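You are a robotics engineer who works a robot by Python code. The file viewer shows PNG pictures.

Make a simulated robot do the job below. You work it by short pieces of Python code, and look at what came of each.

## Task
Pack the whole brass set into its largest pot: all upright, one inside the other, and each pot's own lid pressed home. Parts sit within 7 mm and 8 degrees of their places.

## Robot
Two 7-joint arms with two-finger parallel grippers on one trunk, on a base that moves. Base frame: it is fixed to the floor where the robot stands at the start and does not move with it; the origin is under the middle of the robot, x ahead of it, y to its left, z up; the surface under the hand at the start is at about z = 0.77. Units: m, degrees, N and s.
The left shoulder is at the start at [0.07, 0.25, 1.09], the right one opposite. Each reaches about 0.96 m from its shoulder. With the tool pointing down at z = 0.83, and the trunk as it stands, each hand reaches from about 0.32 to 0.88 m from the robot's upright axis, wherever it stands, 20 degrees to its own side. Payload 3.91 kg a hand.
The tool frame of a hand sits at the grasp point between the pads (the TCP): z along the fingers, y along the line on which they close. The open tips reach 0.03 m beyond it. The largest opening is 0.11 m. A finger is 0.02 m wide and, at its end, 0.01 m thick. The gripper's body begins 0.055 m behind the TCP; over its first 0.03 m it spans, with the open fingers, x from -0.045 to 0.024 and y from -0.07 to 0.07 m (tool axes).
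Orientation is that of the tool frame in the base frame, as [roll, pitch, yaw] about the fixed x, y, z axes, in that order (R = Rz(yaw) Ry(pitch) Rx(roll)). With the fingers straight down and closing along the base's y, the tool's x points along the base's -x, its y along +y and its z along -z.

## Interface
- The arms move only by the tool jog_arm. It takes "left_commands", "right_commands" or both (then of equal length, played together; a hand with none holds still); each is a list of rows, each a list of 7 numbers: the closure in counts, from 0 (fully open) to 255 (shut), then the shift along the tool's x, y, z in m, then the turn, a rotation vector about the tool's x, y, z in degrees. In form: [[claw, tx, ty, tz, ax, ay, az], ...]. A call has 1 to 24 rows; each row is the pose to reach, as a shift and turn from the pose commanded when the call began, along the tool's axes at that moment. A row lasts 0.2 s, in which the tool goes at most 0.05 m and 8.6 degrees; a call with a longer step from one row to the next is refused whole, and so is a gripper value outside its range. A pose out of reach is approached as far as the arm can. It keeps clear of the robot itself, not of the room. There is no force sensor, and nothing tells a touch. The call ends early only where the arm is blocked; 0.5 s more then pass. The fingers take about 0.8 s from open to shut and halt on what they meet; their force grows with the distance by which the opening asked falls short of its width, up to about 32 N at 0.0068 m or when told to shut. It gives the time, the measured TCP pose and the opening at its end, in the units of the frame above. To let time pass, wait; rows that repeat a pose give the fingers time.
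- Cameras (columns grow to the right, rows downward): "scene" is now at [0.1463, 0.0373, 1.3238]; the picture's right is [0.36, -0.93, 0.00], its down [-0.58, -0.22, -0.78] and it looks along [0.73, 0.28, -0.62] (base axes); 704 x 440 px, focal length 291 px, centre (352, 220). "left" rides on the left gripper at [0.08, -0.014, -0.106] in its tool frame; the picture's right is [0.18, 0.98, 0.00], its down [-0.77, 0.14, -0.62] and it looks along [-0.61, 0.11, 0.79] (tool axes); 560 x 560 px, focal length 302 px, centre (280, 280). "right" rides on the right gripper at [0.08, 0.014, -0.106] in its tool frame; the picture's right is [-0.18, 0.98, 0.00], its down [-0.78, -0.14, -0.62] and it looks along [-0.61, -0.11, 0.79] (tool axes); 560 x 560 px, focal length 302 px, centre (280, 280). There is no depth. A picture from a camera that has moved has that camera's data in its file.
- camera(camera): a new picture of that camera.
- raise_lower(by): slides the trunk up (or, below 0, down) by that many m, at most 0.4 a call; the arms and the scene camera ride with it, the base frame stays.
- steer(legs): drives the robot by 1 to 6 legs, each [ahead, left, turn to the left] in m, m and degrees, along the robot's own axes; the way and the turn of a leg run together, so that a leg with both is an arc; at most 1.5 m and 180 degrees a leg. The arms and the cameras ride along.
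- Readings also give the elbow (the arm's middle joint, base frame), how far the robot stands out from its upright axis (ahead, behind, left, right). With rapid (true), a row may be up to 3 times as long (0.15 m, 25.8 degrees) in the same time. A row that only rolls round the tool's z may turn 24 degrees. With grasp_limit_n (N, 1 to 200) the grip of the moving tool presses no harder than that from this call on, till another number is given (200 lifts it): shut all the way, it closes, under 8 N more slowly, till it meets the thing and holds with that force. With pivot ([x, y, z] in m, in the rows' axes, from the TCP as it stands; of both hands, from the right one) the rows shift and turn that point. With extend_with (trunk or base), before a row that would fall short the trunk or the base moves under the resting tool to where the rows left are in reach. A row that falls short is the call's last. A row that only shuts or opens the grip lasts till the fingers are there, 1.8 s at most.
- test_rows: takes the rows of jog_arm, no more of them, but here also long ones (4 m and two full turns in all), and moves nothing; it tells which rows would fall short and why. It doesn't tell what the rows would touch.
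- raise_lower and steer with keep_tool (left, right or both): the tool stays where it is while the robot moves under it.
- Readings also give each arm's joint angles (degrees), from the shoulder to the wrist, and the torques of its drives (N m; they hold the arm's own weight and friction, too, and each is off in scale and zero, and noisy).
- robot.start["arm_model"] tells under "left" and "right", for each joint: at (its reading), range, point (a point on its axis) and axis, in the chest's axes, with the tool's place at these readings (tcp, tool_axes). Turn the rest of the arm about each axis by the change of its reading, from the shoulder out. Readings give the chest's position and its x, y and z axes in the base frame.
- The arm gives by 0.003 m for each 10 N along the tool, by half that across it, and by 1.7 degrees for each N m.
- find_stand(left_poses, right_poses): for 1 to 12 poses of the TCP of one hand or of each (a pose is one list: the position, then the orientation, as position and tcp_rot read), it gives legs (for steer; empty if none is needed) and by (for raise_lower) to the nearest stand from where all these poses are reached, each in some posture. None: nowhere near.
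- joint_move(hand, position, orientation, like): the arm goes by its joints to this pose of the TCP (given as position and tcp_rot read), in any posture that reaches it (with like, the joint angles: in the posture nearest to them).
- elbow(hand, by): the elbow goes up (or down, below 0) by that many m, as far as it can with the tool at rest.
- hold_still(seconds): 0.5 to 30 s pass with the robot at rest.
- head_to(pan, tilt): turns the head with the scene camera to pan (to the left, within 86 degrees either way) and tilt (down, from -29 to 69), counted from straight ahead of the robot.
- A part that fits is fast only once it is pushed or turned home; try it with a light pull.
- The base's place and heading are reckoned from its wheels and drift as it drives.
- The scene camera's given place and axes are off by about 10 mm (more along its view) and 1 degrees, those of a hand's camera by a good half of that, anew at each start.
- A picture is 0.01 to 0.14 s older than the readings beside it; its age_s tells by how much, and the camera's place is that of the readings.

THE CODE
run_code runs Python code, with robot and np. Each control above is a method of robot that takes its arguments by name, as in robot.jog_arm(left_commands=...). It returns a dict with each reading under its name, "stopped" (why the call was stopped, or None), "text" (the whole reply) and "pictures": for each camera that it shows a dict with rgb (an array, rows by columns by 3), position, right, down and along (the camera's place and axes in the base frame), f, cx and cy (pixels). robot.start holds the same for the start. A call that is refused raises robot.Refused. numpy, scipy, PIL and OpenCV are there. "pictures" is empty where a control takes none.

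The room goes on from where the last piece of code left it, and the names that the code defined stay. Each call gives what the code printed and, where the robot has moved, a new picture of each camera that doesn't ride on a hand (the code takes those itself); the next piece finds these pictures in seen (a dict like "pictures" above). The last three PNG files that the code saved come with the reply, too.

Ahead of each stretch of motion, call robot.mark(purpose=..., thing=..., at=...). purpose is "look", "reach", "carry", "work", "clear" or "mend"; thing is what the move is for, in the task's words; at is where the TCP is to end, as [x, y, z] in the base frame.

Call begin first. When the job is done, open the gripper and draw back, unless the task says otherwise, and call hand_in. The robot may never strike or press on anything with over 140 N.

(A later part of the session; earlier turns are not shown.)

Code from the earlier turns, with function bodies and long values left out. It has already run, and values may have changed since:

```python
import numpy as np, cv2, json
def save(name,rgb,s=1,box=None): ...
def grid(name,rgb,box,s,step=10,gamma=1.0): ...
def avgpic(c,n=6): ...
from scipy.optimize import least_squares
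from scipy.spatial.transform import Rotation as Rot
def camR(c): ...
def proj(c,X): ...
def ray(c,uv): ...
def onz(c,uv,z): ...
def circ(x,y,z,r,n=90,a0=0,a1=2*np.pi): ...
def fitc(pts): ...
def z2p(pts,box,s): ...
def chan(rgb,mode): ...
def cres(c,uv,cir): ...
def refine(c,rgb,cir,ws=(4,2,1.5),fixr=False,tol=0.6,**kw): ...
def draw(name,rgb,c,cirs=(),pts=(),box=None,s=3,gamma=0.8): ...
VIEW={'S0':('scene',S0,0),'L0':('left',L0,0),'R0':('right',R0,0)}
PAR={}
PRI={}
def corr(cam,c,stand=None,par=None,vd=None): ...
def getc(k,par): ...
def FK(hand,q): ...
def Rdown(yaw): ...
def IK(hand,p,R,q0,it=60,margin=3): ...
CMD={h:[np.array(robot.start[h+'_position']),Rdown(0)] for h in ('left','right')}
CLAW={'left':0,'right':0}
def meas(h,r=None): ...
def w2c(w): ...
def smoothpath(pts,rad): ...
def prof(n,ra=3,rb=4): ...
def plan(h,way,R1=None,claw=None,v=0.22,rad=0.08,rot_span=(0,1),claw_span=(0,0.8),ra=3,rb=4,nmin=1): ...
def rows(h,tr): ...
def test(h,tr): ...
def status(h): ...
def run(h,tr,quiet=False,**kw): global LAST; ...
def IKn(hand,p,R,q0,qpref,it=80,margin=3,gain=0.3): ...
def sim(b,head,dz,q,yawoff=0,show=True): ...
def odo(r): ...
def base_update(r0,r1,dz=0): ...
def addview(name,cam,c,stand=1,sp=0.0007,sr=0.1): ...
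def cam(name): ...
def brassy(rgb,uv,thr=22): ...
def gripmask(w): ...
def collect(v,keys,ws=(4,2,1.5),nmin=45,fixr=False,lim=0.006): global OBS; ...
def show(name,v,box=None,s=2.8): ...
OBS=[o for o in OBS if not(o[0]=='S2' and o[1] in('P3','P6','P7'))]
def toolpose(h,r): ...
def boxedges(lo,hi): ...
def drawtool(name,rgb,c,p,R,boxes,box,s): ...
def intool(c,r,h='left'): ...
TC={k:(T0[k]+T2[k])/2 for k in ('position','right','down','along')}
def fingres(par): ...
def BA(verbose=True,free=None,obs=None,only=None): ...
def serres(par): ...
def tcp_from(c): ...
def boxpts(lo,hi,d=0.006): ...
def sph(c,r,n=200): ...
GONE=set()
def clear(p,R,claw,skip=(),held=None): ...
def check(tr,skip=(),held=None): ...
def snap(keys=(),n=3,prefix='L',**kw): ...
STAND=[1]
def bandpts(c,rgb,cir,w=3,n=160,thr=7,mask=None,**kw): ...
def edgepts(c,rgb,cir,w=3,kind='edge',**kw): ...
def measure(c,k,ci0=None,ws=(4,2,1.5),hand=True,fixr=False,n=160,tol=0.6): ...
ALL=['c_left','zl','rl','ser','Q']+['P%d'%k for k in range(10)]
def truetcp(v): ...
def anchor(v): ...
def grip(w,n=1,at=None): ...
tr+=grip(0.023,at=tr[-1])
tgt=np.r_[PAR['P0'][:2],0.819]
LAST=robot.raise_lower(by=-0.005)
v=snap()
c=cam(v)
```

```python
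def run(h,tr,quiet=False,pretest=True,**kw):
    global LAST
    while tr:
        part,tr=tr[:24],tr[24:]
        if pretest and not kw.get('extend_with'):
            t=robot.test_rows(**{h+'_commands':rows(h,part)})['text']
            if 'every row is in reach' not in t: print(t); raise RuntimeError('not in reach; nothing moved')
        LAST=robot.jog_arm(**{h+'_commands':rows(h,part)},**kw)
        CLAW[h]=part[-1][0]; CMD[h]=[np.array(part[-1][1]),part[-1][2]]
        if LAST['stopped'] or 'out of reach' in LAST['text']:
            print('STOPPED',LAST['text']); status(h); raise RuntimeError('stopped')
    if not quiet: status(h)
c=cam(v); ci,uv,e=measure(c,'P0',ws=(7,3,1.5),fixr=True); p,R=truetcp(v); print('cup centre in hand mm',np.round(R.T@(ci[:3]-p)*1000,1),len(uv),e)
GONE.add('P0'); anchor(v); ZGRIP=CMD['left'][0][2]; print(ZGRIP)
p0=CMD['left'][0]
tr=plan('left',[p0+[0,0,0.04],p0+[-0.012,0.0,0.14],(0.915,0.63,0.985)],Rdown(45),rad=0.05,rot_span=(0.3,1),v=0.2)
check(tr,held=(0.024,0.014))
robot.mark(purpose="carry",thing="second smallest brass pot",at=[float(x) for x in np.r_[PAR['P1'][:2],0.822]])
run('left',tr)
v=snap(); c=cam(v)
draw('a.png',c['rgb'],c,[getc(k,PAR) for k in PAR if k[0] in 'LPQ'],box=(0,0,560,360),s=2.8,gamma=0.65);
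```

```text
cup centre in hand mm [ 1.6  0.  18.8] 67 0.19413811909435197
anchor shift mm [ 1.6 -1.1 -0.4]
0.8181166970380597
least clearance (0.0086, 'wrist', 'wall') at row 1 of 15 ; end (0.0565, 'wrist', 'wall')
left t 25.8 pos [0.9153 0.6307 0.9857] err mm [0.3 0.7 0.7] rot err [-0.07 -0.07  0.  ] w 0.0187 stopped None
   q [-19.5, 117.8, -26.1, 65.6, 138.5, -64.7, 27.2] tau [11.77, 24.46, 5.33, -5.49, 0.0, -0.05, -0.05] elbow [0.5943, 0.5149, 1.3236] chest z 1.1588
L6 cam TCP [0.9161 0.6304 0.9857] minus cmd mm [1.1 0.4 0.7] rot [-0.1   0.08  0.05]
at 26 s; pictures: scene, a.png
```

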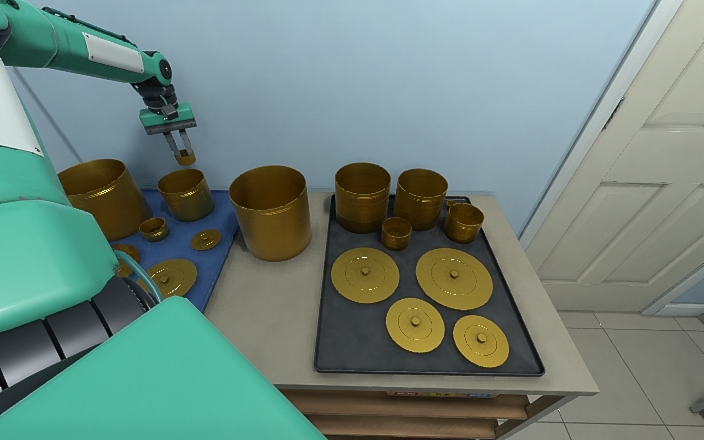

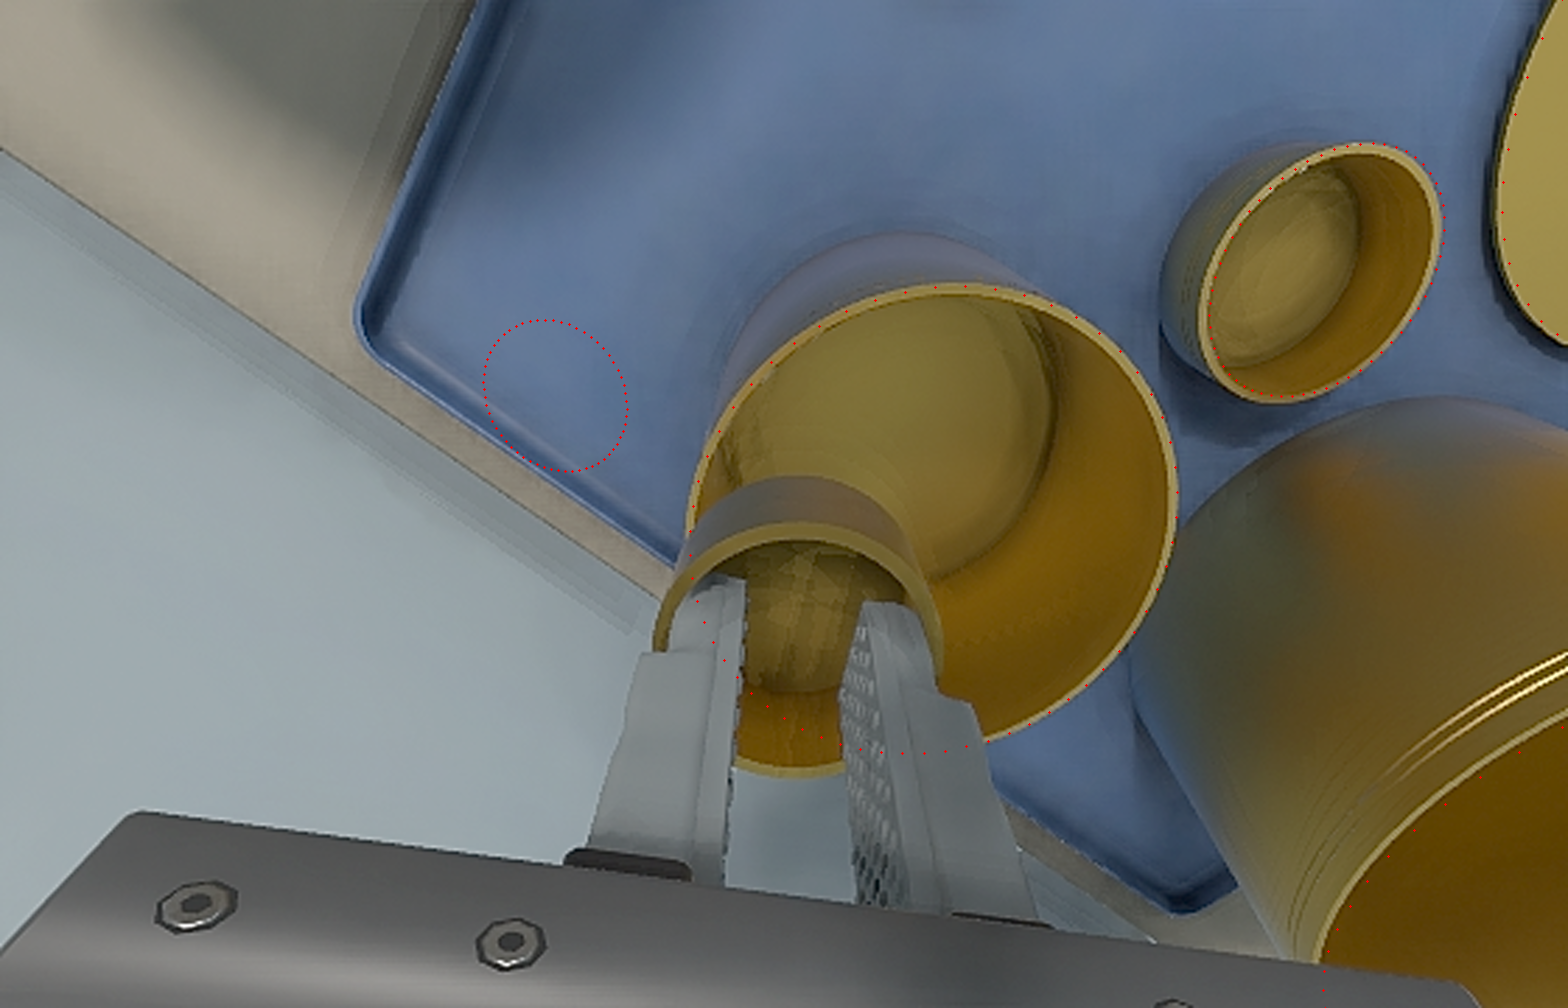

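```python
def toolcam(c):
    # corrected hand camera in a frame with z up: tool frame turned so that X=ahead(-x), Y=y, Z=-z
    t=corr('left',TC); F=np.diag([-1.,1,-1]); o=dict(t)
    for k in ('position','right','down','along'): o[k]=F@t[k]
    o['rgb']=c['rgb']; return o
def inhand(v,kind,r,z,xy=(0,0),ws=(8,4,2,1.5),tilt=False,name=None,box=None,s=3):
    c=toolcam(VIEW[v][1]); ci=np.array([xy[0],xy[1],z,r])
    kw=dict(thr=6) if kind=='edge' else dict(kind='band',thr=6)
    if kind=='edge': kw.update(mode='R')
    for w in ws:
        uv=edgepts(c,c['rgb'],ci,w,n=200,mask=gripmask(0),**kw)
        so=least_squares(lambda p: cres(c,uv,(*p,r)),ci[:3],loss='cauchy',f_scale=0.5,x_scale=0.001); ci[:3]=so.x
    ok=np.abs(so.fun)<0.8; uv=uv[ok]
    out='in hand (ahead, left, up) mm %s n %d rms %.2f'%(np.round(ci[:3]*1000,1),len(uv),np.sqrt((so.fun[ok]**2).mean()))
    if tilt:
        def f(p):
            Q=Rot.from_rotvec([p[3],p[4],0]).as_matrix().T; o=dict(c); o['position']=Q@(c['position']-p[:3])
            for k in ('right','down','along'): o[k]=Q@c[k]
            return cres(o,uv,(0,0,0,r))
        st=least_squares(f,np.r_[ci[:3],0,0],x_scale=0.001); sd=np.sqrt(np.diag(np.linalg.inv(st.jac.T@st.jac)))*0.3
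        out+=' | with tilt: %s tilt deg %s +- %s rms %.2f'%(np.round(st.x[:3]*1000,1),np.round(np.degrees(st.x[3:]),1),np.round(np.degrees(sd[3:]),1),np.sqrt((st.fun**2).mean()))
    print(out)
    if name: draw(name,c['rgb'],c,[ci],[uv],box=box or (0,0,560,345),s=s)
    return ci
inhand('L5','band',0.0226,-0.019,tilt=True)
inhand('L6','band',0.0226,-0.019,tilt=True,name='b.png',box=(180,140,400,300),s=6)
collect('L6',['P1','P5','L7'],ws=(4,2,1.5),nmin=25); collect('L6',['P8'],ws=(10,4,1.5),nmin=12,fixr=True,lim=0.012)
BA(only=ALL+['v_L6'])
for k,z in [('P1',0.7905)]:
    print(k,z,[(y,*clear(np.r_[PAR[k][:2],z+.03],Rdown(y),w2c(.019),skip=[k])) for y in range(30,95,5)])
show('a.png','L6')
```

```text
in hand (ahead, left, up) mm [ -1.3   0.2 -19.8] n 115 rms 0.19 | with tilt: [ -1.3   0.2 -19.7] tilt deg [0.3 0.1] +- [0.3 0.2] rms 0.19
in hand (ahead, left, up) mm [ -1.2   0.2 -19.9] n 90 rms 0.13 | with tilt: [ -1.3   0.2 -19.6] tilt deg [-0.   0.3] +- [0.3 0.3] rms 0.13
L6 P1 [ 2.  -0.2  0.  -0. ] 160 0.09 
L6 P5 [ 0.4 -0.4  0.  -0.4] 107 0.1 
L6 L7 [ 1.8 -0.1  0.  -0.2] 33 0.1 
L6 P8 [ 1.8 -3.2  0.   0. ] 24 0.07 
c_left [-0.0017  0.0049  0.0093 -0.0022 -0.0022  0.0008] +- [0.2 0.4 0.4 1.5 1.4 0.9]
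zl [0.781] +- [1.2]
rl [0.0255 0.0075] +- [0.1 0. ]
P0 [0.9775 0.5863 0.7991 0.0226] +- [0.5 0.4 0.9 0.1]
P1 [0.7733 0.6862 0.8108 0.0309] +- [0.6 0.7 1.1 0.1]
P2 [0.9622 0.0422 0.8289 0.0379] +- [1.1 1.  1.1 0.2]
P3 [ 1.0546 -0.1293  0.847   0.0458] +- [1.4 1.6 1.2 0.4]
P4 [0.4884 0.6438 0.8649 0.0533] +- [1.1 0.9 1.2 0.2]
P5 [0.8973 0.6638 0.8826 0.0607] +- [0.4 0.5 0.8 0.2]
P6 [1.0879 0.0037 0.9007 0.068 ] +- [1.4 1.3 1.3 0.4]
P7 [1.0306 0.161  0.9186 0.0756] +- [1.1 0.9 1.4 0.3]
P8 [0.782  0.8288 0.9365 0.0831] +- [0.9 2.2 1.7 0.5]
P9 [0.8773 0.3572 0.95   0.0908] +- [0.5 0.5 1.  0.2]
Q [ 1.1572 -0.0908  0.7969  0.0153] +- [10.  10.   4.   0.6]
ser [0.023  0.0075 0.793  0.018 ] +- [0.3 0.1 1.5 0.3]
v_L6 [-0.0002 -0.0002  0.0007  0.0004  0.0006  0.0003] +- [0.5 0.5 0.5 1.5 1.5 1.4]
bad fits []
P1 0.7905 [(30, -0.0007, 'body', 'P8'), (35, 0.0013, 'body', 'P8'), (40, 0.004, 'body', 'P8'), (45, 0.0055, 'body', 'P5'), (50, 0.0039, 'body', 'P5'), (55, 0.0032, 'body', 'P5'), (60, 0.0034, 'body', 'P5'), (65, 0.0044, 'body', 'P5'), (70, 0.0063, 'body', 'P5'), (75, 0.0077, 'body', 'P5'), (80, 0.0081, 'body', 'P5'), (85, 0.0076, 'body', 'P5'), (90, 0.0061, 'body', 'P5')]
at 26 s; pictures: b.png, a.png
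```

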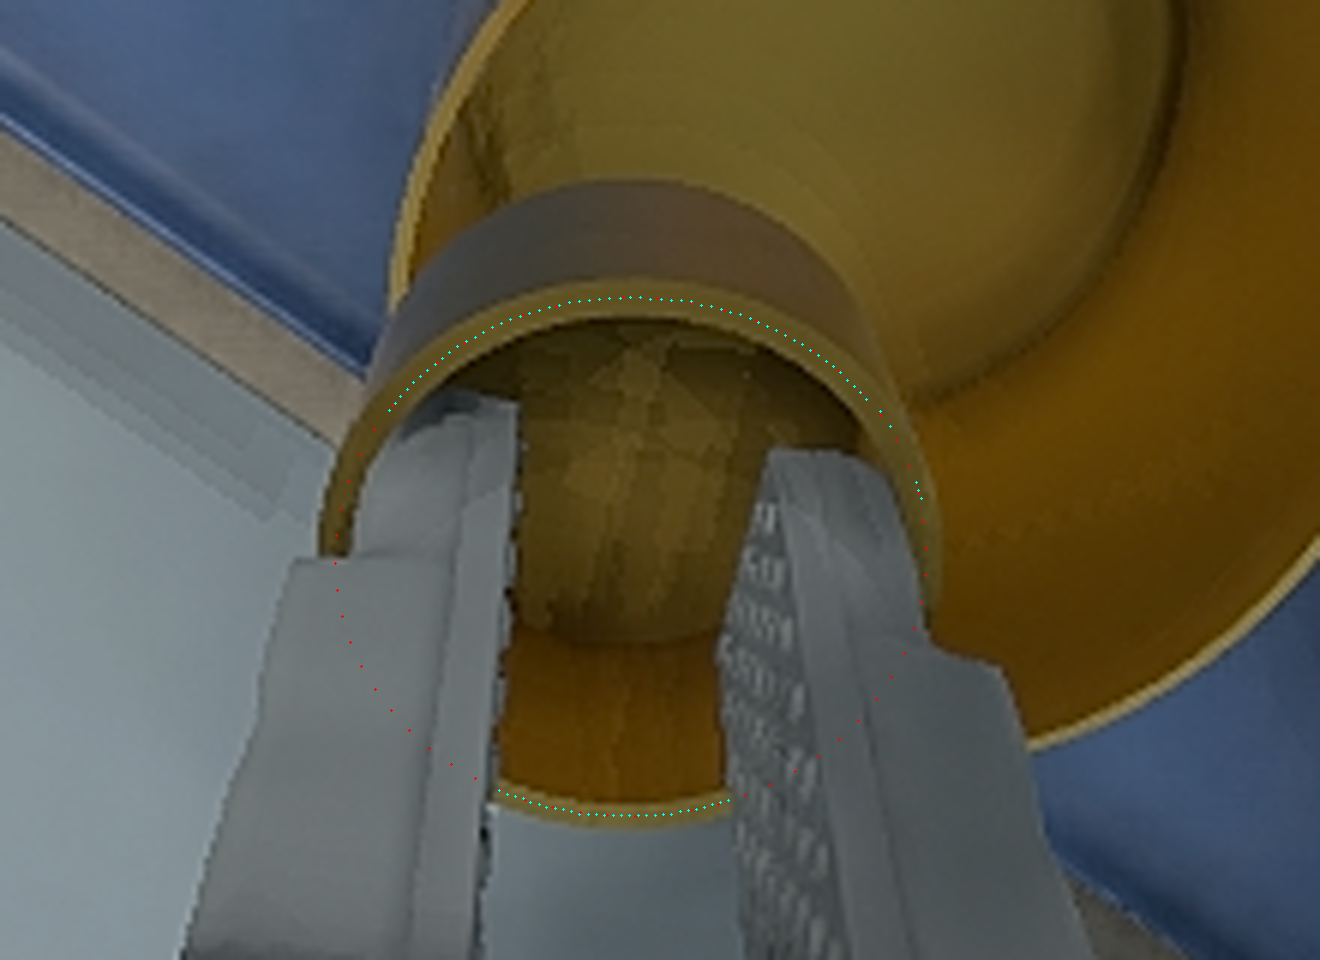

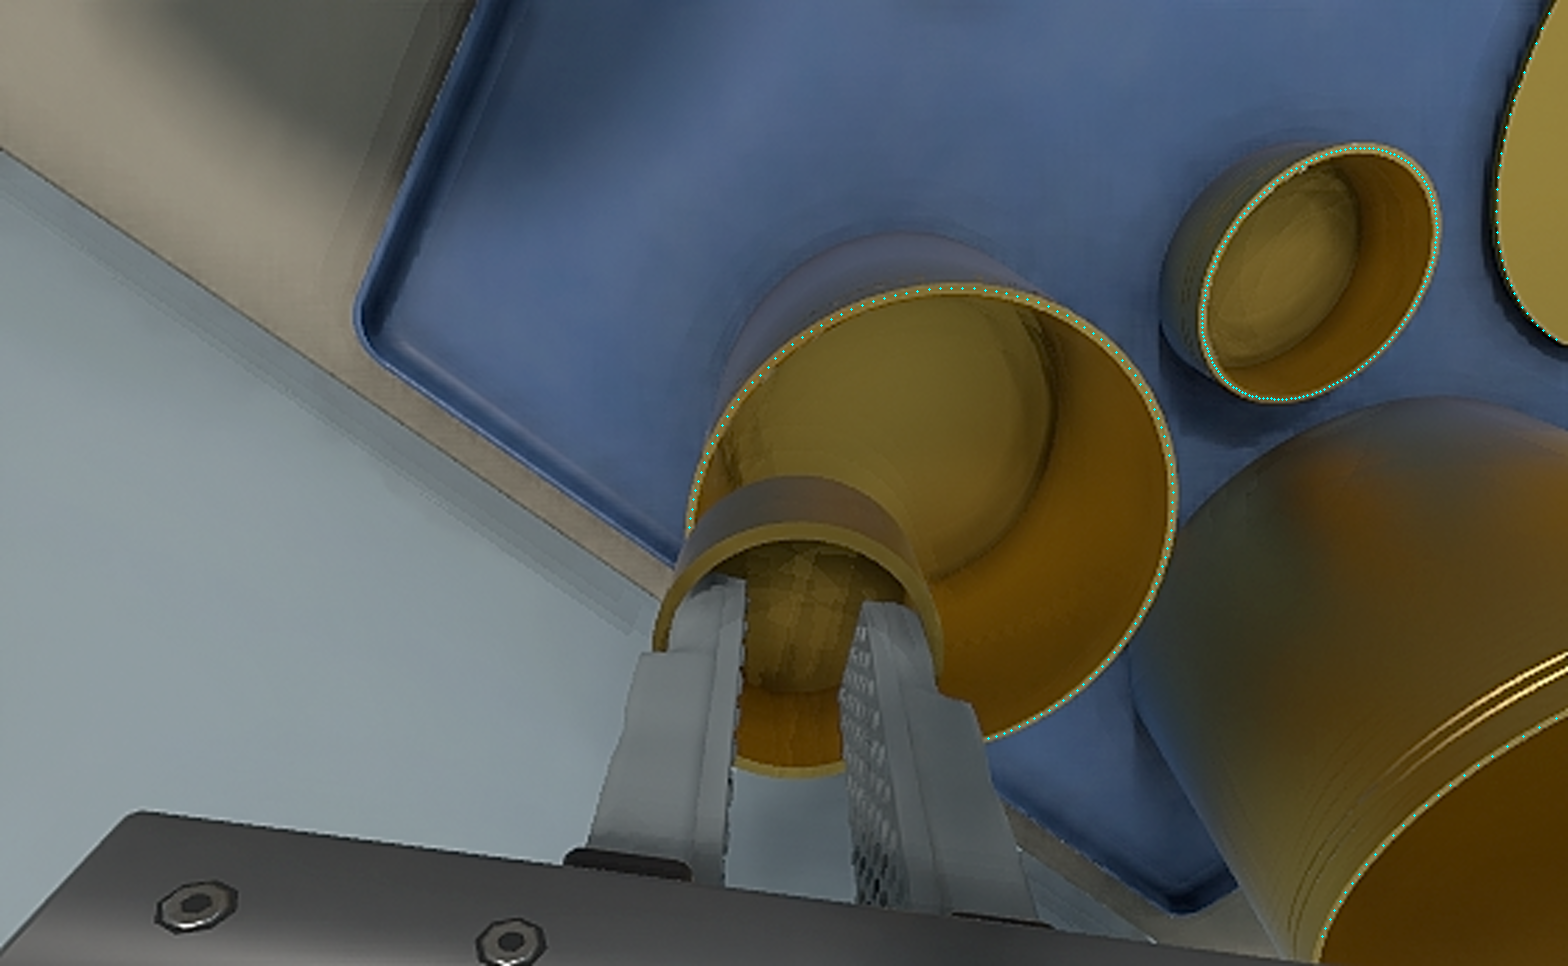

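```python
anchor(v)
def hover(k,z,yaw,off=(0,0)):
    d=Rot.from_euler('z',yaw,degrees=True).as_matrix()[:2,:2]@np.array(off); return np.r_[PAR[k][:2]-d,z]
tgt=hover('P1',0.905,80,(-0.0013,0.0002))
tr=plan('left',[tgt+[0.005,-0.003,0.07],tgt],Rdown(80),rad=0.06,rot_span=(0,0.8),v=0.2)
check(tr,held=(0.024,0.014))
run('left',tr)
v=snap(); c=cam(v)
collect(v,['P1','L7','P8'],ws=(4,2,1.5),nmin=25)
BA(only=['c_left','P1','P8','v_'+v])
draw('a.png',c['rgb'],c,[getc(k,PAR) for k in PAR if k[0] in 'LPQ'],[o[2] for o in OBS if o[0]==v],box=(0,0,560,360),s=2.8,gamma=0.65);
```

```text
anchor shift mm [0.8 0.2 1.4]
least clearance (0.0261, 'back', 'P8') at row 9 of 9 ; end (0.0261, 'back', 'P8')
left t 28.1 pos [0.7727 0.6858 0.9045] err mm [-1.  -1.6 -0.5] rot err [-0.1   0.02 -0.  ] w 0.0187 stopped None
   q [3.6, 117.8, -61.5, 80.7, 140.6, -48.6, 53.0] tau [4.59, 25.79, 4.69, -5.31, 0.07, -0.04, -0.06] elbow [0.5201, 0.5454, 1.3319] chest z 1.1585
L7 cam TCP [0.7722 0.6871 0.9055] minus cmd mm [-1.5 -0.3  0.5] rot [-0.14  0.16  0.06]
L7 P1 [-1.4  0.9  0.  -0.1] 99 0.14 
L7 L7 [-0.8  0.7  0.  -0.3] 141 0.15 
c_left [-0.0017  0.0049  0.0092 -0.0024 -0.0023  0.0009] +- [0.2 0.4 0.4 1.4 1.3 0.8]
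P1 [0.7727 0.6869 0.8098 0.031 ] +- [0.5 0.5 0.9 0.1]
P8 [0.7818 0.8289 0.9368 0.0832] +- [0.8 2.2 1.7 0.5]
v_L7 [ 0.0007 -0.0007  0.0003  0.     -0.0004 -0.0005] +- [0.5 0.5 0.5 1.5 1.4 1.4]
bad fits []
at 28 s; pictures: scene, a.png
```

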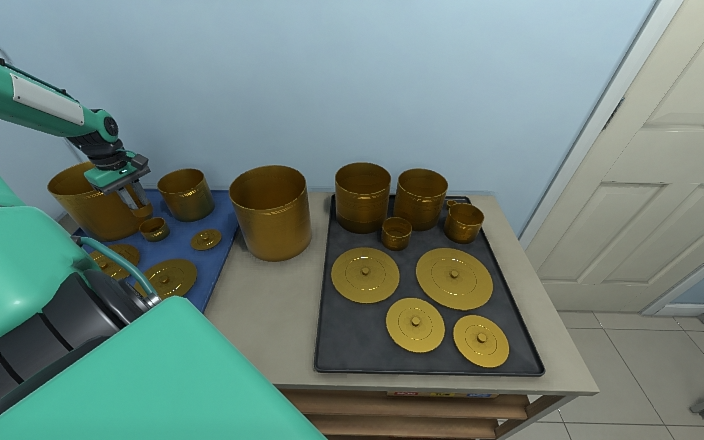

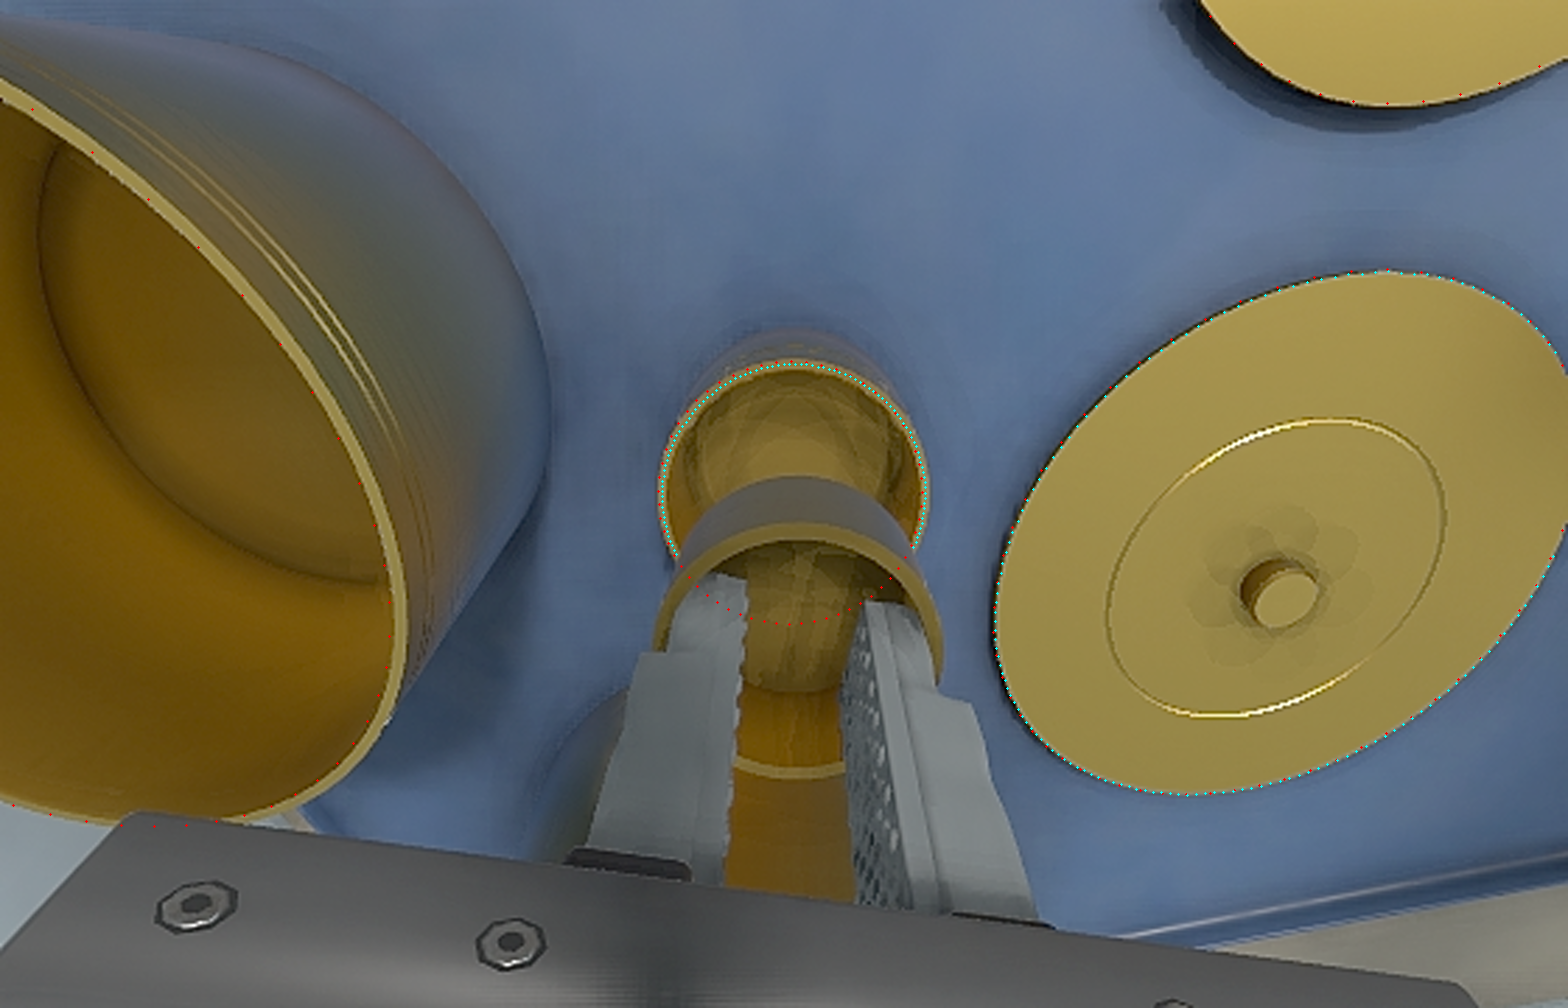

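```python
collect(v,['P5','L6'],ws=(4,2,1.5),nmin=25); BA(only=['P1','P5'])
anchor(v)
tgt=hover('P1',0.8217,80,(-0.0013,0.0002))
tr=plan('left',[np.r_[tgt[:2],0.87],tgt],v=0.09,rad=0.02)
check(tr,skip=['P1'])
run('left',tr)
v=snap(); c=cam(v); inhand(v,'band',0.0226,-0.0198,ws=(3,2,1.5))
draw('a.png',c['rgb'],c,[getc(k,PAR) for k in ['P1']],box=(130,100,450,340),s=4,gamma=0.65);
```

```text
L7 P5 [-0.9  0.2  0.  -0.2] 50 0.09 
L7 L6 [-0.2 -0.1  0.  -0. ] 28 0.09 
P1 [0.7729 0.6867 0.8102 0.0309] +- [0.4 0.5 0.9 0.1]
P5 [0.8971 0.6644 0.882  0.0609] +- [0.4 0.4 0.7 0.1]
bad fits []
anchor shift mm [-0.5 -1.1  1. ]
least clearance (0.0079, 'body', 'P5') at row 7 of 8 ; end (0.0079, 'body', 'P5')
left t 30.2 pos [0.7706 0.6888 0.8211] err mm [-2.7  0.8 -0.6] rot err [-0.1   0.02 -0.  ] w 0.0187 stopped None
   q [1.3, 108.5, -61.0, 76.7, 136.2, -43.7, 54.7] tau [4.87, 25.22, 4.28, -3.46, -0.06, 0.19, 0.01] elbow [0.535, 0.5627, 1.2687] chest z 1.1586
L8 cam TCP [0.7724 0.6891 0.8213] minus cmd mm [-0.9  1.1 -0.4] rot [-0.24  0.27  0.08]
in hand (ahead, left, up) mm [ -1.1   0.1 -19.7] n 62 rms 0.11
at 30 s; pictures: scene, a.png
```

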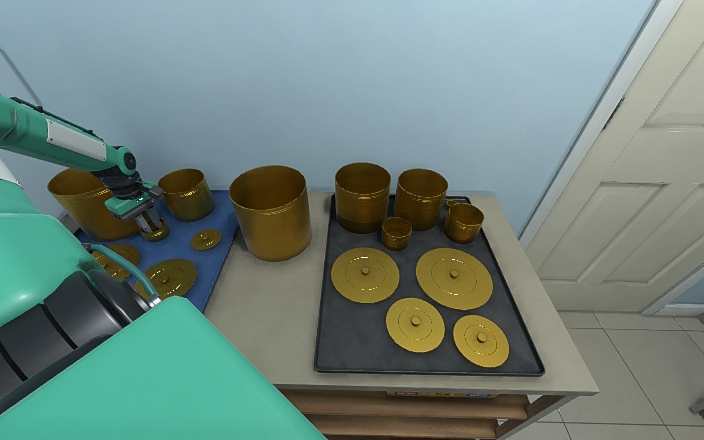

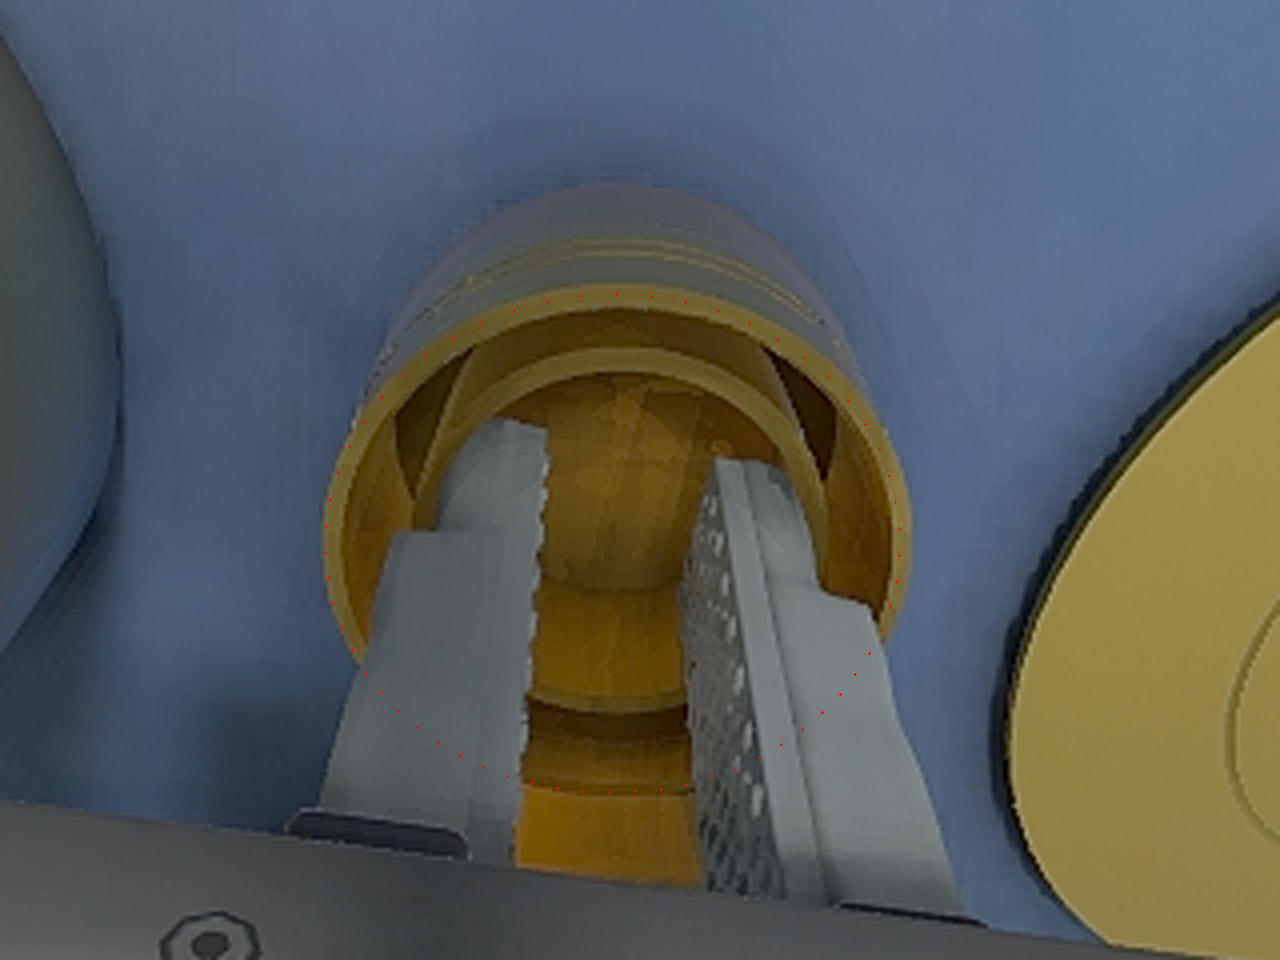

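```python
inhand(v,'band',0.0309,-0.011,ws=(4,2,1.5))
robot.mark(purpose="clear",thing="second smallest brass pot",at=[0.765,0.675,1.0])
p0=CMD['left'][0].copy()
tr=grip(0.008); CLAW['left']=w2c(0.008)
tr+=plan('left',[p0+[0,0,0.09],(0.765,0.675,1.0)],v=0.2,rad=0.04)
check(tr,skip=['P1'])
run('left',tr)
v=snap(); c=cam(v)
draw('a.png',c['rgb'],c,[getc(k,PAR) for k in PAR if k[0] in 'LPQ' and k not in GONE],box=(0,0,560,360),s=2.8,gamma=0.65);
tr=plan('left',[(0.85,0.45,1.04),(1.0,0.2,1.03)],Rdown(0),claw=w2c(0.05),rad=0.15)
check(tr); test('left',tr)
```

```text
in hand (ahead, left, up) mm [ -2.1  -0.4 -11.4] n 117 rms 0.26
least clearance (0.0079, 'body', 'P5') at row 1 of 9 ; end (0.0697, 'finger', 'P8')
left t 32.5 pos [0.7637 0.677  0.9978] err mm [-1.3  2.  -2.2] rot err [-0. -0. -0.] w 0.0094 stopped None
   q [10.4, 126.6, -61.4, 84.4, 140.2, -56.8, 54.1] tau [4.22, 24.14, 5.24, -5.7, 0.13, -0.11, -0.07] elbow [0.4838, 0.522, 1.378] chest z 1.1565
L9 cam TCP [0.7642 0.6765 0.9995] minus cmd mm [-0.8  1.5 -0.5] rot [-0.15  0.25 -0.  ]
least clearance (0.0525, 'finger', 'P9') at row 7 of 16 ; end (0.0819, 'finger', 'P7')
16 rows: every row is in reach
at 33 s; pictures: scene, a.png
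```

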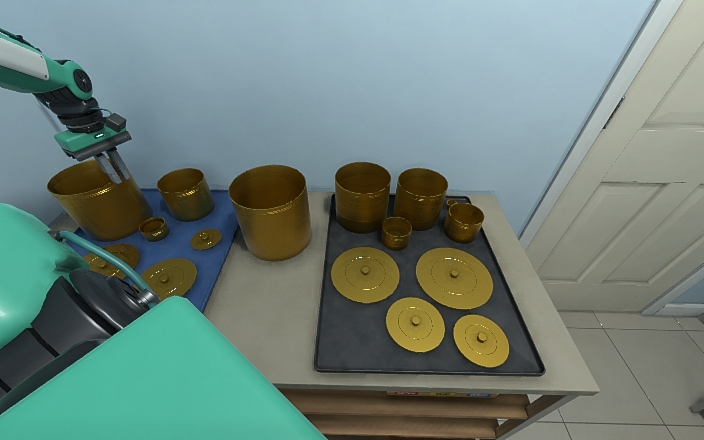

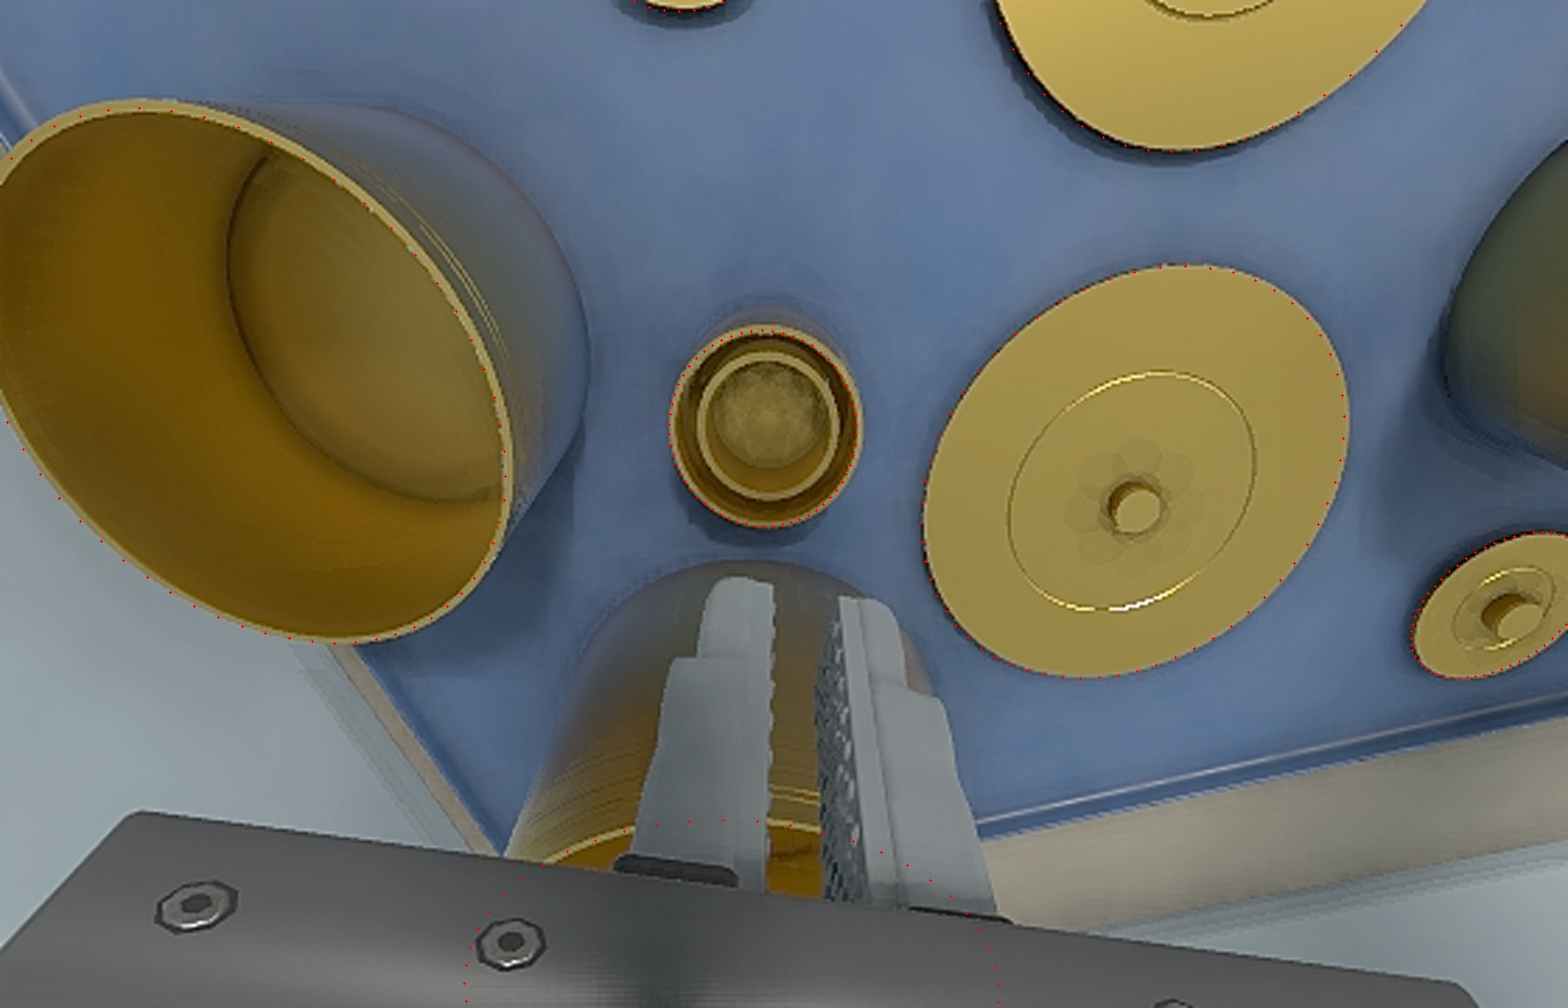

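```python
collect(v,['P1','P5','L7','L6','L1'],ws=(3,2,1.5),nmin=25); BA(only=['P1','P5','c_left','zl'])
c=cam(v); ci,uv,e=measure(c,'P0',ci0=(*PAR['P1'][:2],0.8015,0.0226),ws=(4,2,1.5)); print('cup in pot, offset mm',np.round((ci[:2]-PAR['P1'][:2])*1000,1),ci[3],len(uv))
robot.mark(purpose="reach",thing="smallest brass pot",at=[1.157,-0.091,0.822])
LAST=robot.elbow(hand='left',by=-0.22); print(LAST['text'][:600]); status('left')
anchor(v)
tr=plan('left',[(0.85,0.45,1.03),(1.0,0.2,1.02)],Rdown(0),claw=w2c(0.05),rad=0.15)
check(tr); test('left',tr)
```

```text
L9 P1 [-1.  -0.6  0.  -0.1] 160 0.09 
L9 P5 [-1.2 -0.7  0.  -0.2] 129 0.24 
L9 L7 [-1.3 -0.4  0.   0.1] 160 0.14 
L9 L6 [-1.4 -0.9  0.   0.4] 51 0.12 
L9 L1 [-1.6  0.3  0.  -0.1] 116 0.12 
c_left [-0.0016  0.0048  0.0092 -0.003  -0.0029  0.0007] +- [0.2 0.3 0.4 1.2 1.2 0.8]
zl [0.7802] +- [0.9]
P1 [0.7729 0.6867 0.8102 0.0309] +- [0.4 0.5 0.8 0.1]
P5 [0.897  0.6644 0.882  0.0609] +- [0.4 0.4 0.7 0.1]
bad fits []
cup in pot, offset mm [-0.3  1.2] 0.022703883458255723 160
t: 35.5
left_position: [0.7634, 0.6774, 0.9975]
left_tcp_rot: [-180.0, -0.1, -100.0]
left_width: 0.0094
left_joint angles: [87.8, 112.5, -84.2, 84.3, 90.5, -93.8, 71.7]
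left_joint torques: [-0.33, 0.35, 9.64, 0.12, 0.15, 0.0, -0.04]
left_elbow: [0.4023, 0.6082, 1.1649]
right_position: [0.338, -0.6147, 1.0055]
right_tcp_rot: [-180.0, -0.1, 160.4]
right_width: 0.1099
right_joint angles: [91.1, 113.5, -83.9, 129.6, -85.8, 95.9, -163.6]
right_joint torques: [0.64, -0.1, 7.69, -2.53, 0.12, -0.1, 0.18]
right_elbow: [-0.0305, -0.5742, 1.1591]
trunk travel left (down, up): [-0.594, 0.346]
robot x, y, 
left t 35.5 pos [0.7634 0.6774 0.9975] err mm [-1.6  2.4 -2.5] rot err [-0.1   0.02 -0.  ] w 0.0094 stopped None
   q [87.8, 112.5, -84.2, 84.3, 90.5, -93.8, 71.7] tau [-0.33, 0.35, 9.64, 0.12, 0.15, 0.0, -0.04] elbow [0.4023, 0.6082, 1.1649] chest z 1.1567
anchor shift mm [-0.2  1.7 -0.4]
least clearance (0.0437, 'finger', 'P9') at row 12 of 16 ; end (0.0719, 'finger', 'P7')
16 rows: every row is in reach
at 35 s; pictures: scene
```

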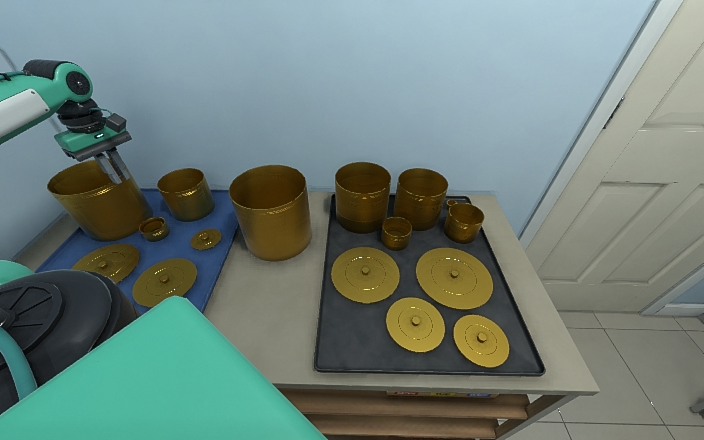

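```python
def turn(deg):
    global LAST
    r0=LAST; LAST=robot.steer(legs=[[0,0,deg]]); base_update(r0,LAST)
    STAND[0]+=1; k='s_%d'%STAND[0]; PAR[k]=np.zeros(3); PRI[k]=(np.zeros(3),np.array([.005,.005,np.radians(0.6)]))
    print('odo',LAST['robot x, y, heading']); status('left')
turn(-20)
tr=plan('left',[(1.02,0.30,1.03),(1.099,0.063,1.02)],Rdown(-20),claw=w2c(0.048),rad=0.15)
check(tr)
run('left',tr)
v=snap(); c=cam(v)
draw('a.png',c['rgb'],c,[getc(k,PAR) for k in PAR if k[0] in 'LPQ' and k not in GONE],box=(0,0,560,360),s=2.8,gamma=0.65);
```

```text
odo [0.2501, -0.0097, -40.0]
left t 37.0 pos [0.9689 0.4552 0.9995] err mm [-4.5  3.5 -0.1] rot err [0.05 0.09 0.3 ] w 0.0094 stopped None
   q [87.7, 112.5, -84.1, 84.3, 90.5, -93.9, 71.8] tau [0.69, 1.19, 9.35, 0.71, 0.15, 0.14, -0.1] elbow [0.6034, 0.5151, 1.1634] chest z 1.1567
least clearance (0.0309, 'finger', 'P9') at row 2 of 13 ; end (0.0456, 'wrist', 'wall')
left t 40.0 pos [1.0969 0.0688 1.0188] err mm [-2.1  5.8 -1.2] rot err [0.16 0.15 0.4 ] w 0.0481 stopped None
   q [85.1, 68.8, -75.7, 74.4, 85.8, -99.1, 25.3] tau [18.13, 1.02, 9.17, 1.48, -0.04, 0.08, -0.01] elbow [0.823, 0.3139, 1.152] chest z 1.1632
L10 cam TCP [1.0977 0.0698 1.0203] minus cmd mm [-1.3  6.8  0.3] rot [0.24 0.43 0.24]
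at 40 s; pictures: scene, a.png
```

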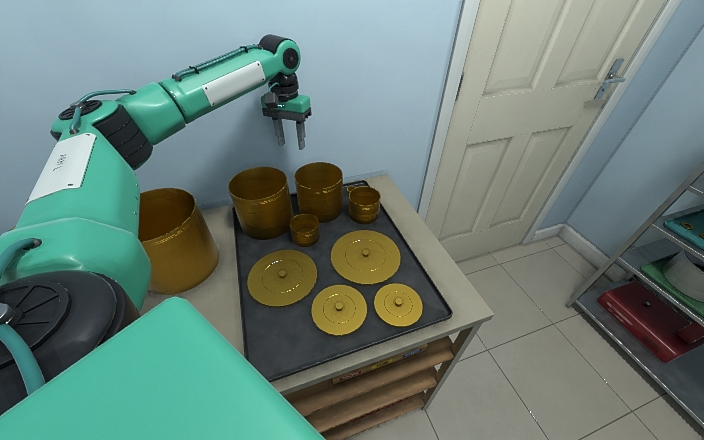

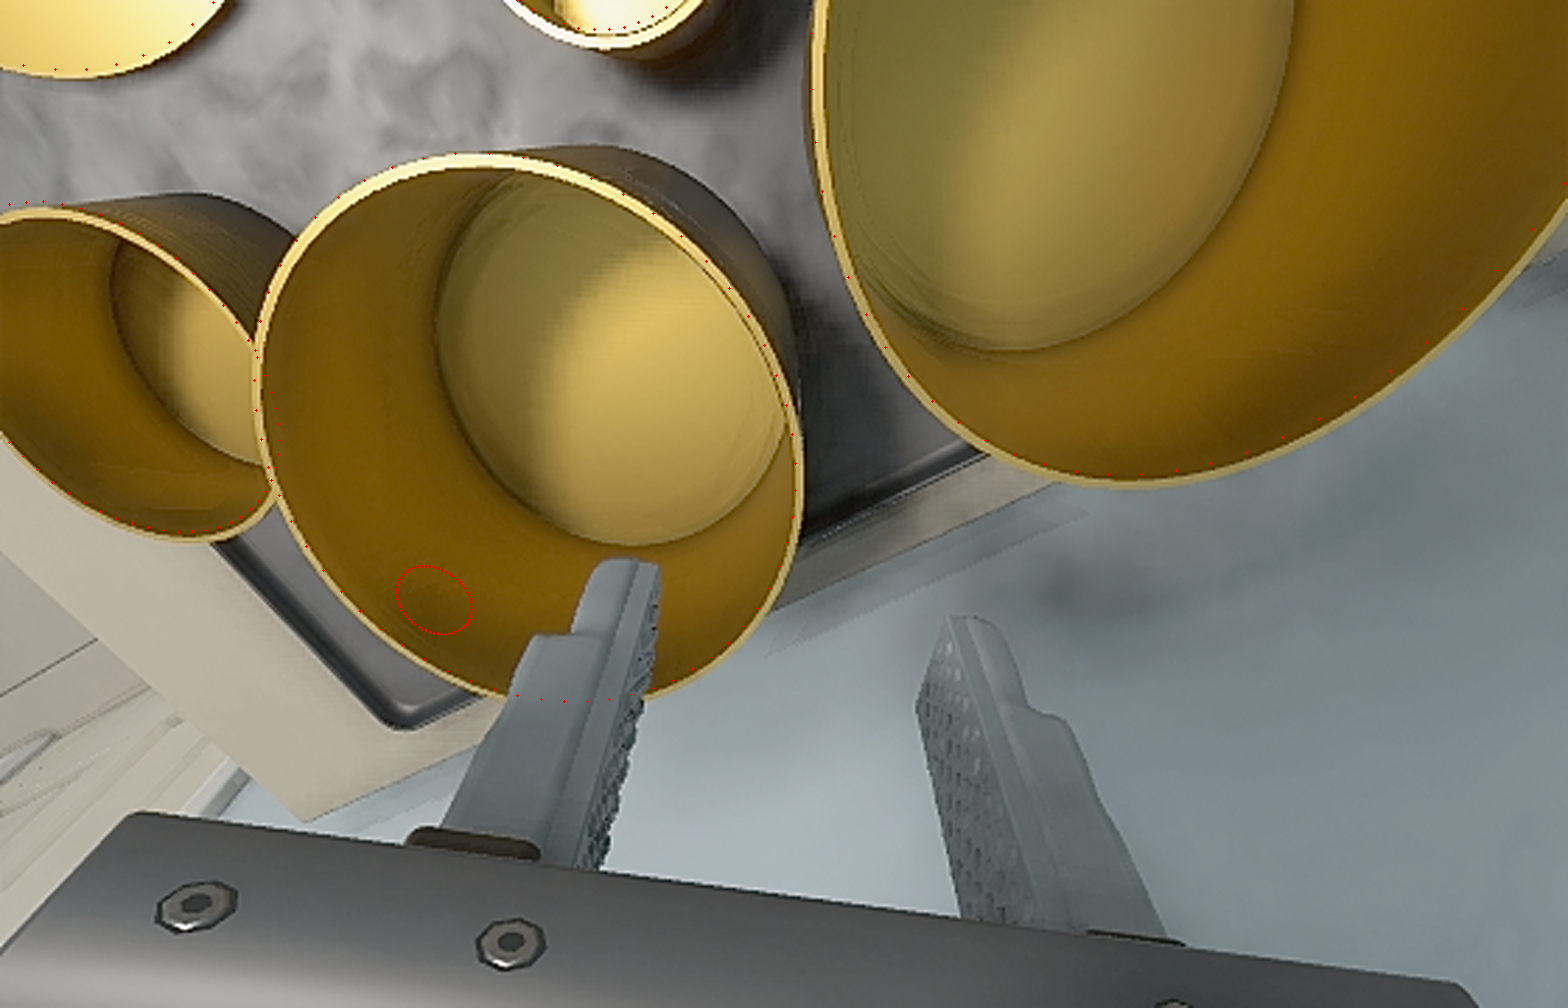

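```python
def truetcp(v):
    c=cam(v); t=corr('left',TC); R=camR(c)@camR(t).T; return c['position']-R@t['position'],R
def anchor(v,yaw=False):
    p,R=truetcp(v); e=Rot.from_matrix(R@CMD['left'][1].T).as_rotvec()
    print('anchor shift mm',np.round((p-CMD['left'][0])*1000,1),'rot',np.round(np.degrees(e),2)); CMD['left'][0]=p.copy()
    if yaw: CMD['left'][1]=Rot.from_rotvec([0,0,e[2]]).as_matrix()@CMD['left'][1]
collect(v,['P6','P7','P3','P2','L9'],ws=(7,3,1.5),nmin=22,lim=0.009)
vs=snap(prefix='S',sp=.001,sr=.15); collect(vs,['L4','L5','L8','L9'],ws=(3,2,1.5))
BA(only=ALL+['s_2','v_'+v])
anchor(v,yaw=True)
print([(y,*clear(np.r_[PAR['Q'][:2],0.822],Rdown(y),w2c(.048),skip=['Q'])) for y in range(-50,-15,5)])
tgt=hover('Q',0.905,-33)
tr=plan('left',[tgt+[-0.004,0.005,0.10],tgt],Rdown(-33),rad=0.05,v=0.2)
check(tr); test('left',tr)
```

```text
L10 P6 [1.8 0.3 0.  0.6] 144 0.13 
L10 P7 [1.8 1.8 0.  0.8] 75 0.1 
L10 P3 [ 2.7 -0.1  0.   0.2] 93 0.11 
L10 L9 [ 3.  -0.1  0.  -1.1] 20 0.13 SKIP
S11 L4 [ 1.1 -0.1  0.   0.1] 160 0.1 
S11 L5 [0.9 0.2 0.  0.2] 160 0.11 
S11 L8 [0.9 0.6 0.  0. ] 160 0.13 
S11 L9 [1.3 0.1 0.  0.2] 160 0.12 
c_left [-0.0016  0.0047  0.0093 -0.0034 -0.0029  0.0005] +- [0.2 0.3 0.4 1.2 1.2 0.8]
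zl [0.78] +- [0.8]
rl [0.0255 0.0075] +- [0.1 0. ]
P0 [0.9775 0.5865 0.7986 0.0227] +- [0.5 0.4 0.9 0.1]
P1 [0.7729 0.6868 0.81   0.0309] +- [0.4 0.4 0.8 0.1]
P2 [0.9625 0.0414 0.828  0.038 ] +- [0.9 0.9 0.9 0.2]
P3 [ 1.0553 -0.1304  0.8462  0.046 ] +- [1.1 1.3 1.  0.2]
P4 [0.4873 0.6443 0.8645 0.0534] +- [0.8 0.7 1.1 0.2]
P5 [0.8971 0.6644 0.8819 0.0609] +- [0.4 0.4 0.7 0.1]
P6 [1.0874 0.0035 0.901  0.0683] +- [1.  1.1 1.  0.2]
P7 [1.0303 0.161  0.9193 0.0757] +- [0.9 0.7 0.9 0.2]
P8 [0.7817 0.8284 0.9371 0.0833] +- [0.7 1.8 1.3 0.5]
P9 [0.8773 0.3572 0.9494 0.091 ] +- [0.5 0.4 0.8 0.2]
Q [ 1.1572 -0.0908  0.7969  0.0154] +- [10.  10.   4.   0.6]
ser [0.0231 0.0075 0.7917 0.0182] +- [0.2 0.1 1.1 0.2]
s_2 [-0.0016 -0.0005  0.0001] +- [1.1 2.1 2. ]
v_L10 [-0.0003 -0.     -0.0007 -0.0006  0.0004  0.0003] +- [0.7 0.7 0.5 1.3 1.6 1.6]
bad fits []
anchor shift mm [-3.3  6.3 -0.4] rot [0.2  0.46 0.26]
[(-50, 0.0162, 'cam', 'P6'), (-45, 0.0162, 'cam', 'P6'), (-40, 0.0162, 'cam', 'P6'), (-35, 0.0162, 'cam', 'P6'), (-30, 0.0141, 'body', 'P6'), (-25, 0.0096, 'body', 'P6'), (-20, 0.0049, 'body', 'P6')]
least clearance (0.0286, 'finger', 'P6') at row 8 of 10 ; end (0.0304, 'finger', 'P6')
10 rows: every row is in reach
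at 40 s; pictures: scene
```

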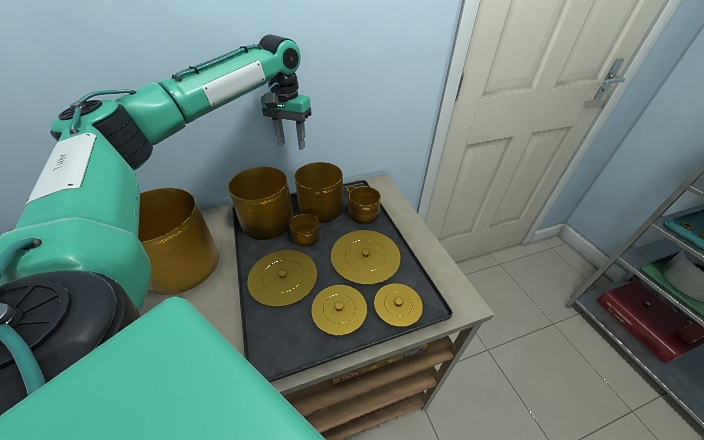

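```python
run('left',tr)
v=snap(); c=cam(v)
collect(v,['Q'],ws=(9,4,1.5),nmin=25,lim=0.01); collect(v,['P3','P6'],ws=(5,3,1.5),nmin=20)
BA(only=['c_left','Q','P3','P6','v_'+v]); c=cam(v)
draw('a.png',c['rgb'],c,[getc(k,PAR) for k in ['Q']],[o[2] for o in OBS if o[0]==v],box=(0,0,560,360),s=2.8,gamma=0.65);
```

```text
left t 42.4 pos [ 1.1583 -0.0932  0.9049] err mm [ 1.1 -2.4 -0.1] rot err [0.11 0.17 0.2 ] w 0.0481 stopped None
   q [79.2, 41.4, -76.4, 42.3, 79.7, -88.4, 7.2] tau [27.01, 2.53, 6.39, 2.4, 0.03, 0.08, 0.01] elbow [0.8601, 0.1286, 1.1104] chest z 1.1649
L12 cam TCP [ 1.1584 -0.0929  0.9033] minus cmd mm [ 1.2 -2.2 -1.7] rot [0.48 0.09 0.04]
L12 Q [-0.  -7.8  0.  -0.4] 160 0.07 
L12 P3 [ 0.8 -1.2  0.  -0.4] 77 0.11 
L12 P6 [ 0.7 -3.5  0.  -0.8] 45 0.12 
c_left [-0.0016  0.0047  0.0092 -0.0035 -0.0033  0.0005] +- [0.2 0.3 0.4 1.1 1.1 0.8]
P3 [ 1.0557 -0.1315  0.8458  0.046 ] +- [1.1 1.2 0.8 0.1]
P6 [1.0882 0.0019 0.8995 0.0687] +- [1.  0.9 0.7 0.2]
Q [ 1.1575 -0.0983  0.7962  0.015 ] +- [1.6 1.2 3.6 0.3]
v_L12 [-0.0001  0.0009  0.0006 -0.0006  0.0006 -0.0003] +- [0.5 0.6 0.5 1.4 1.6 1.4]
bad fits []
at 42 s; pictures: scene, a.png
```

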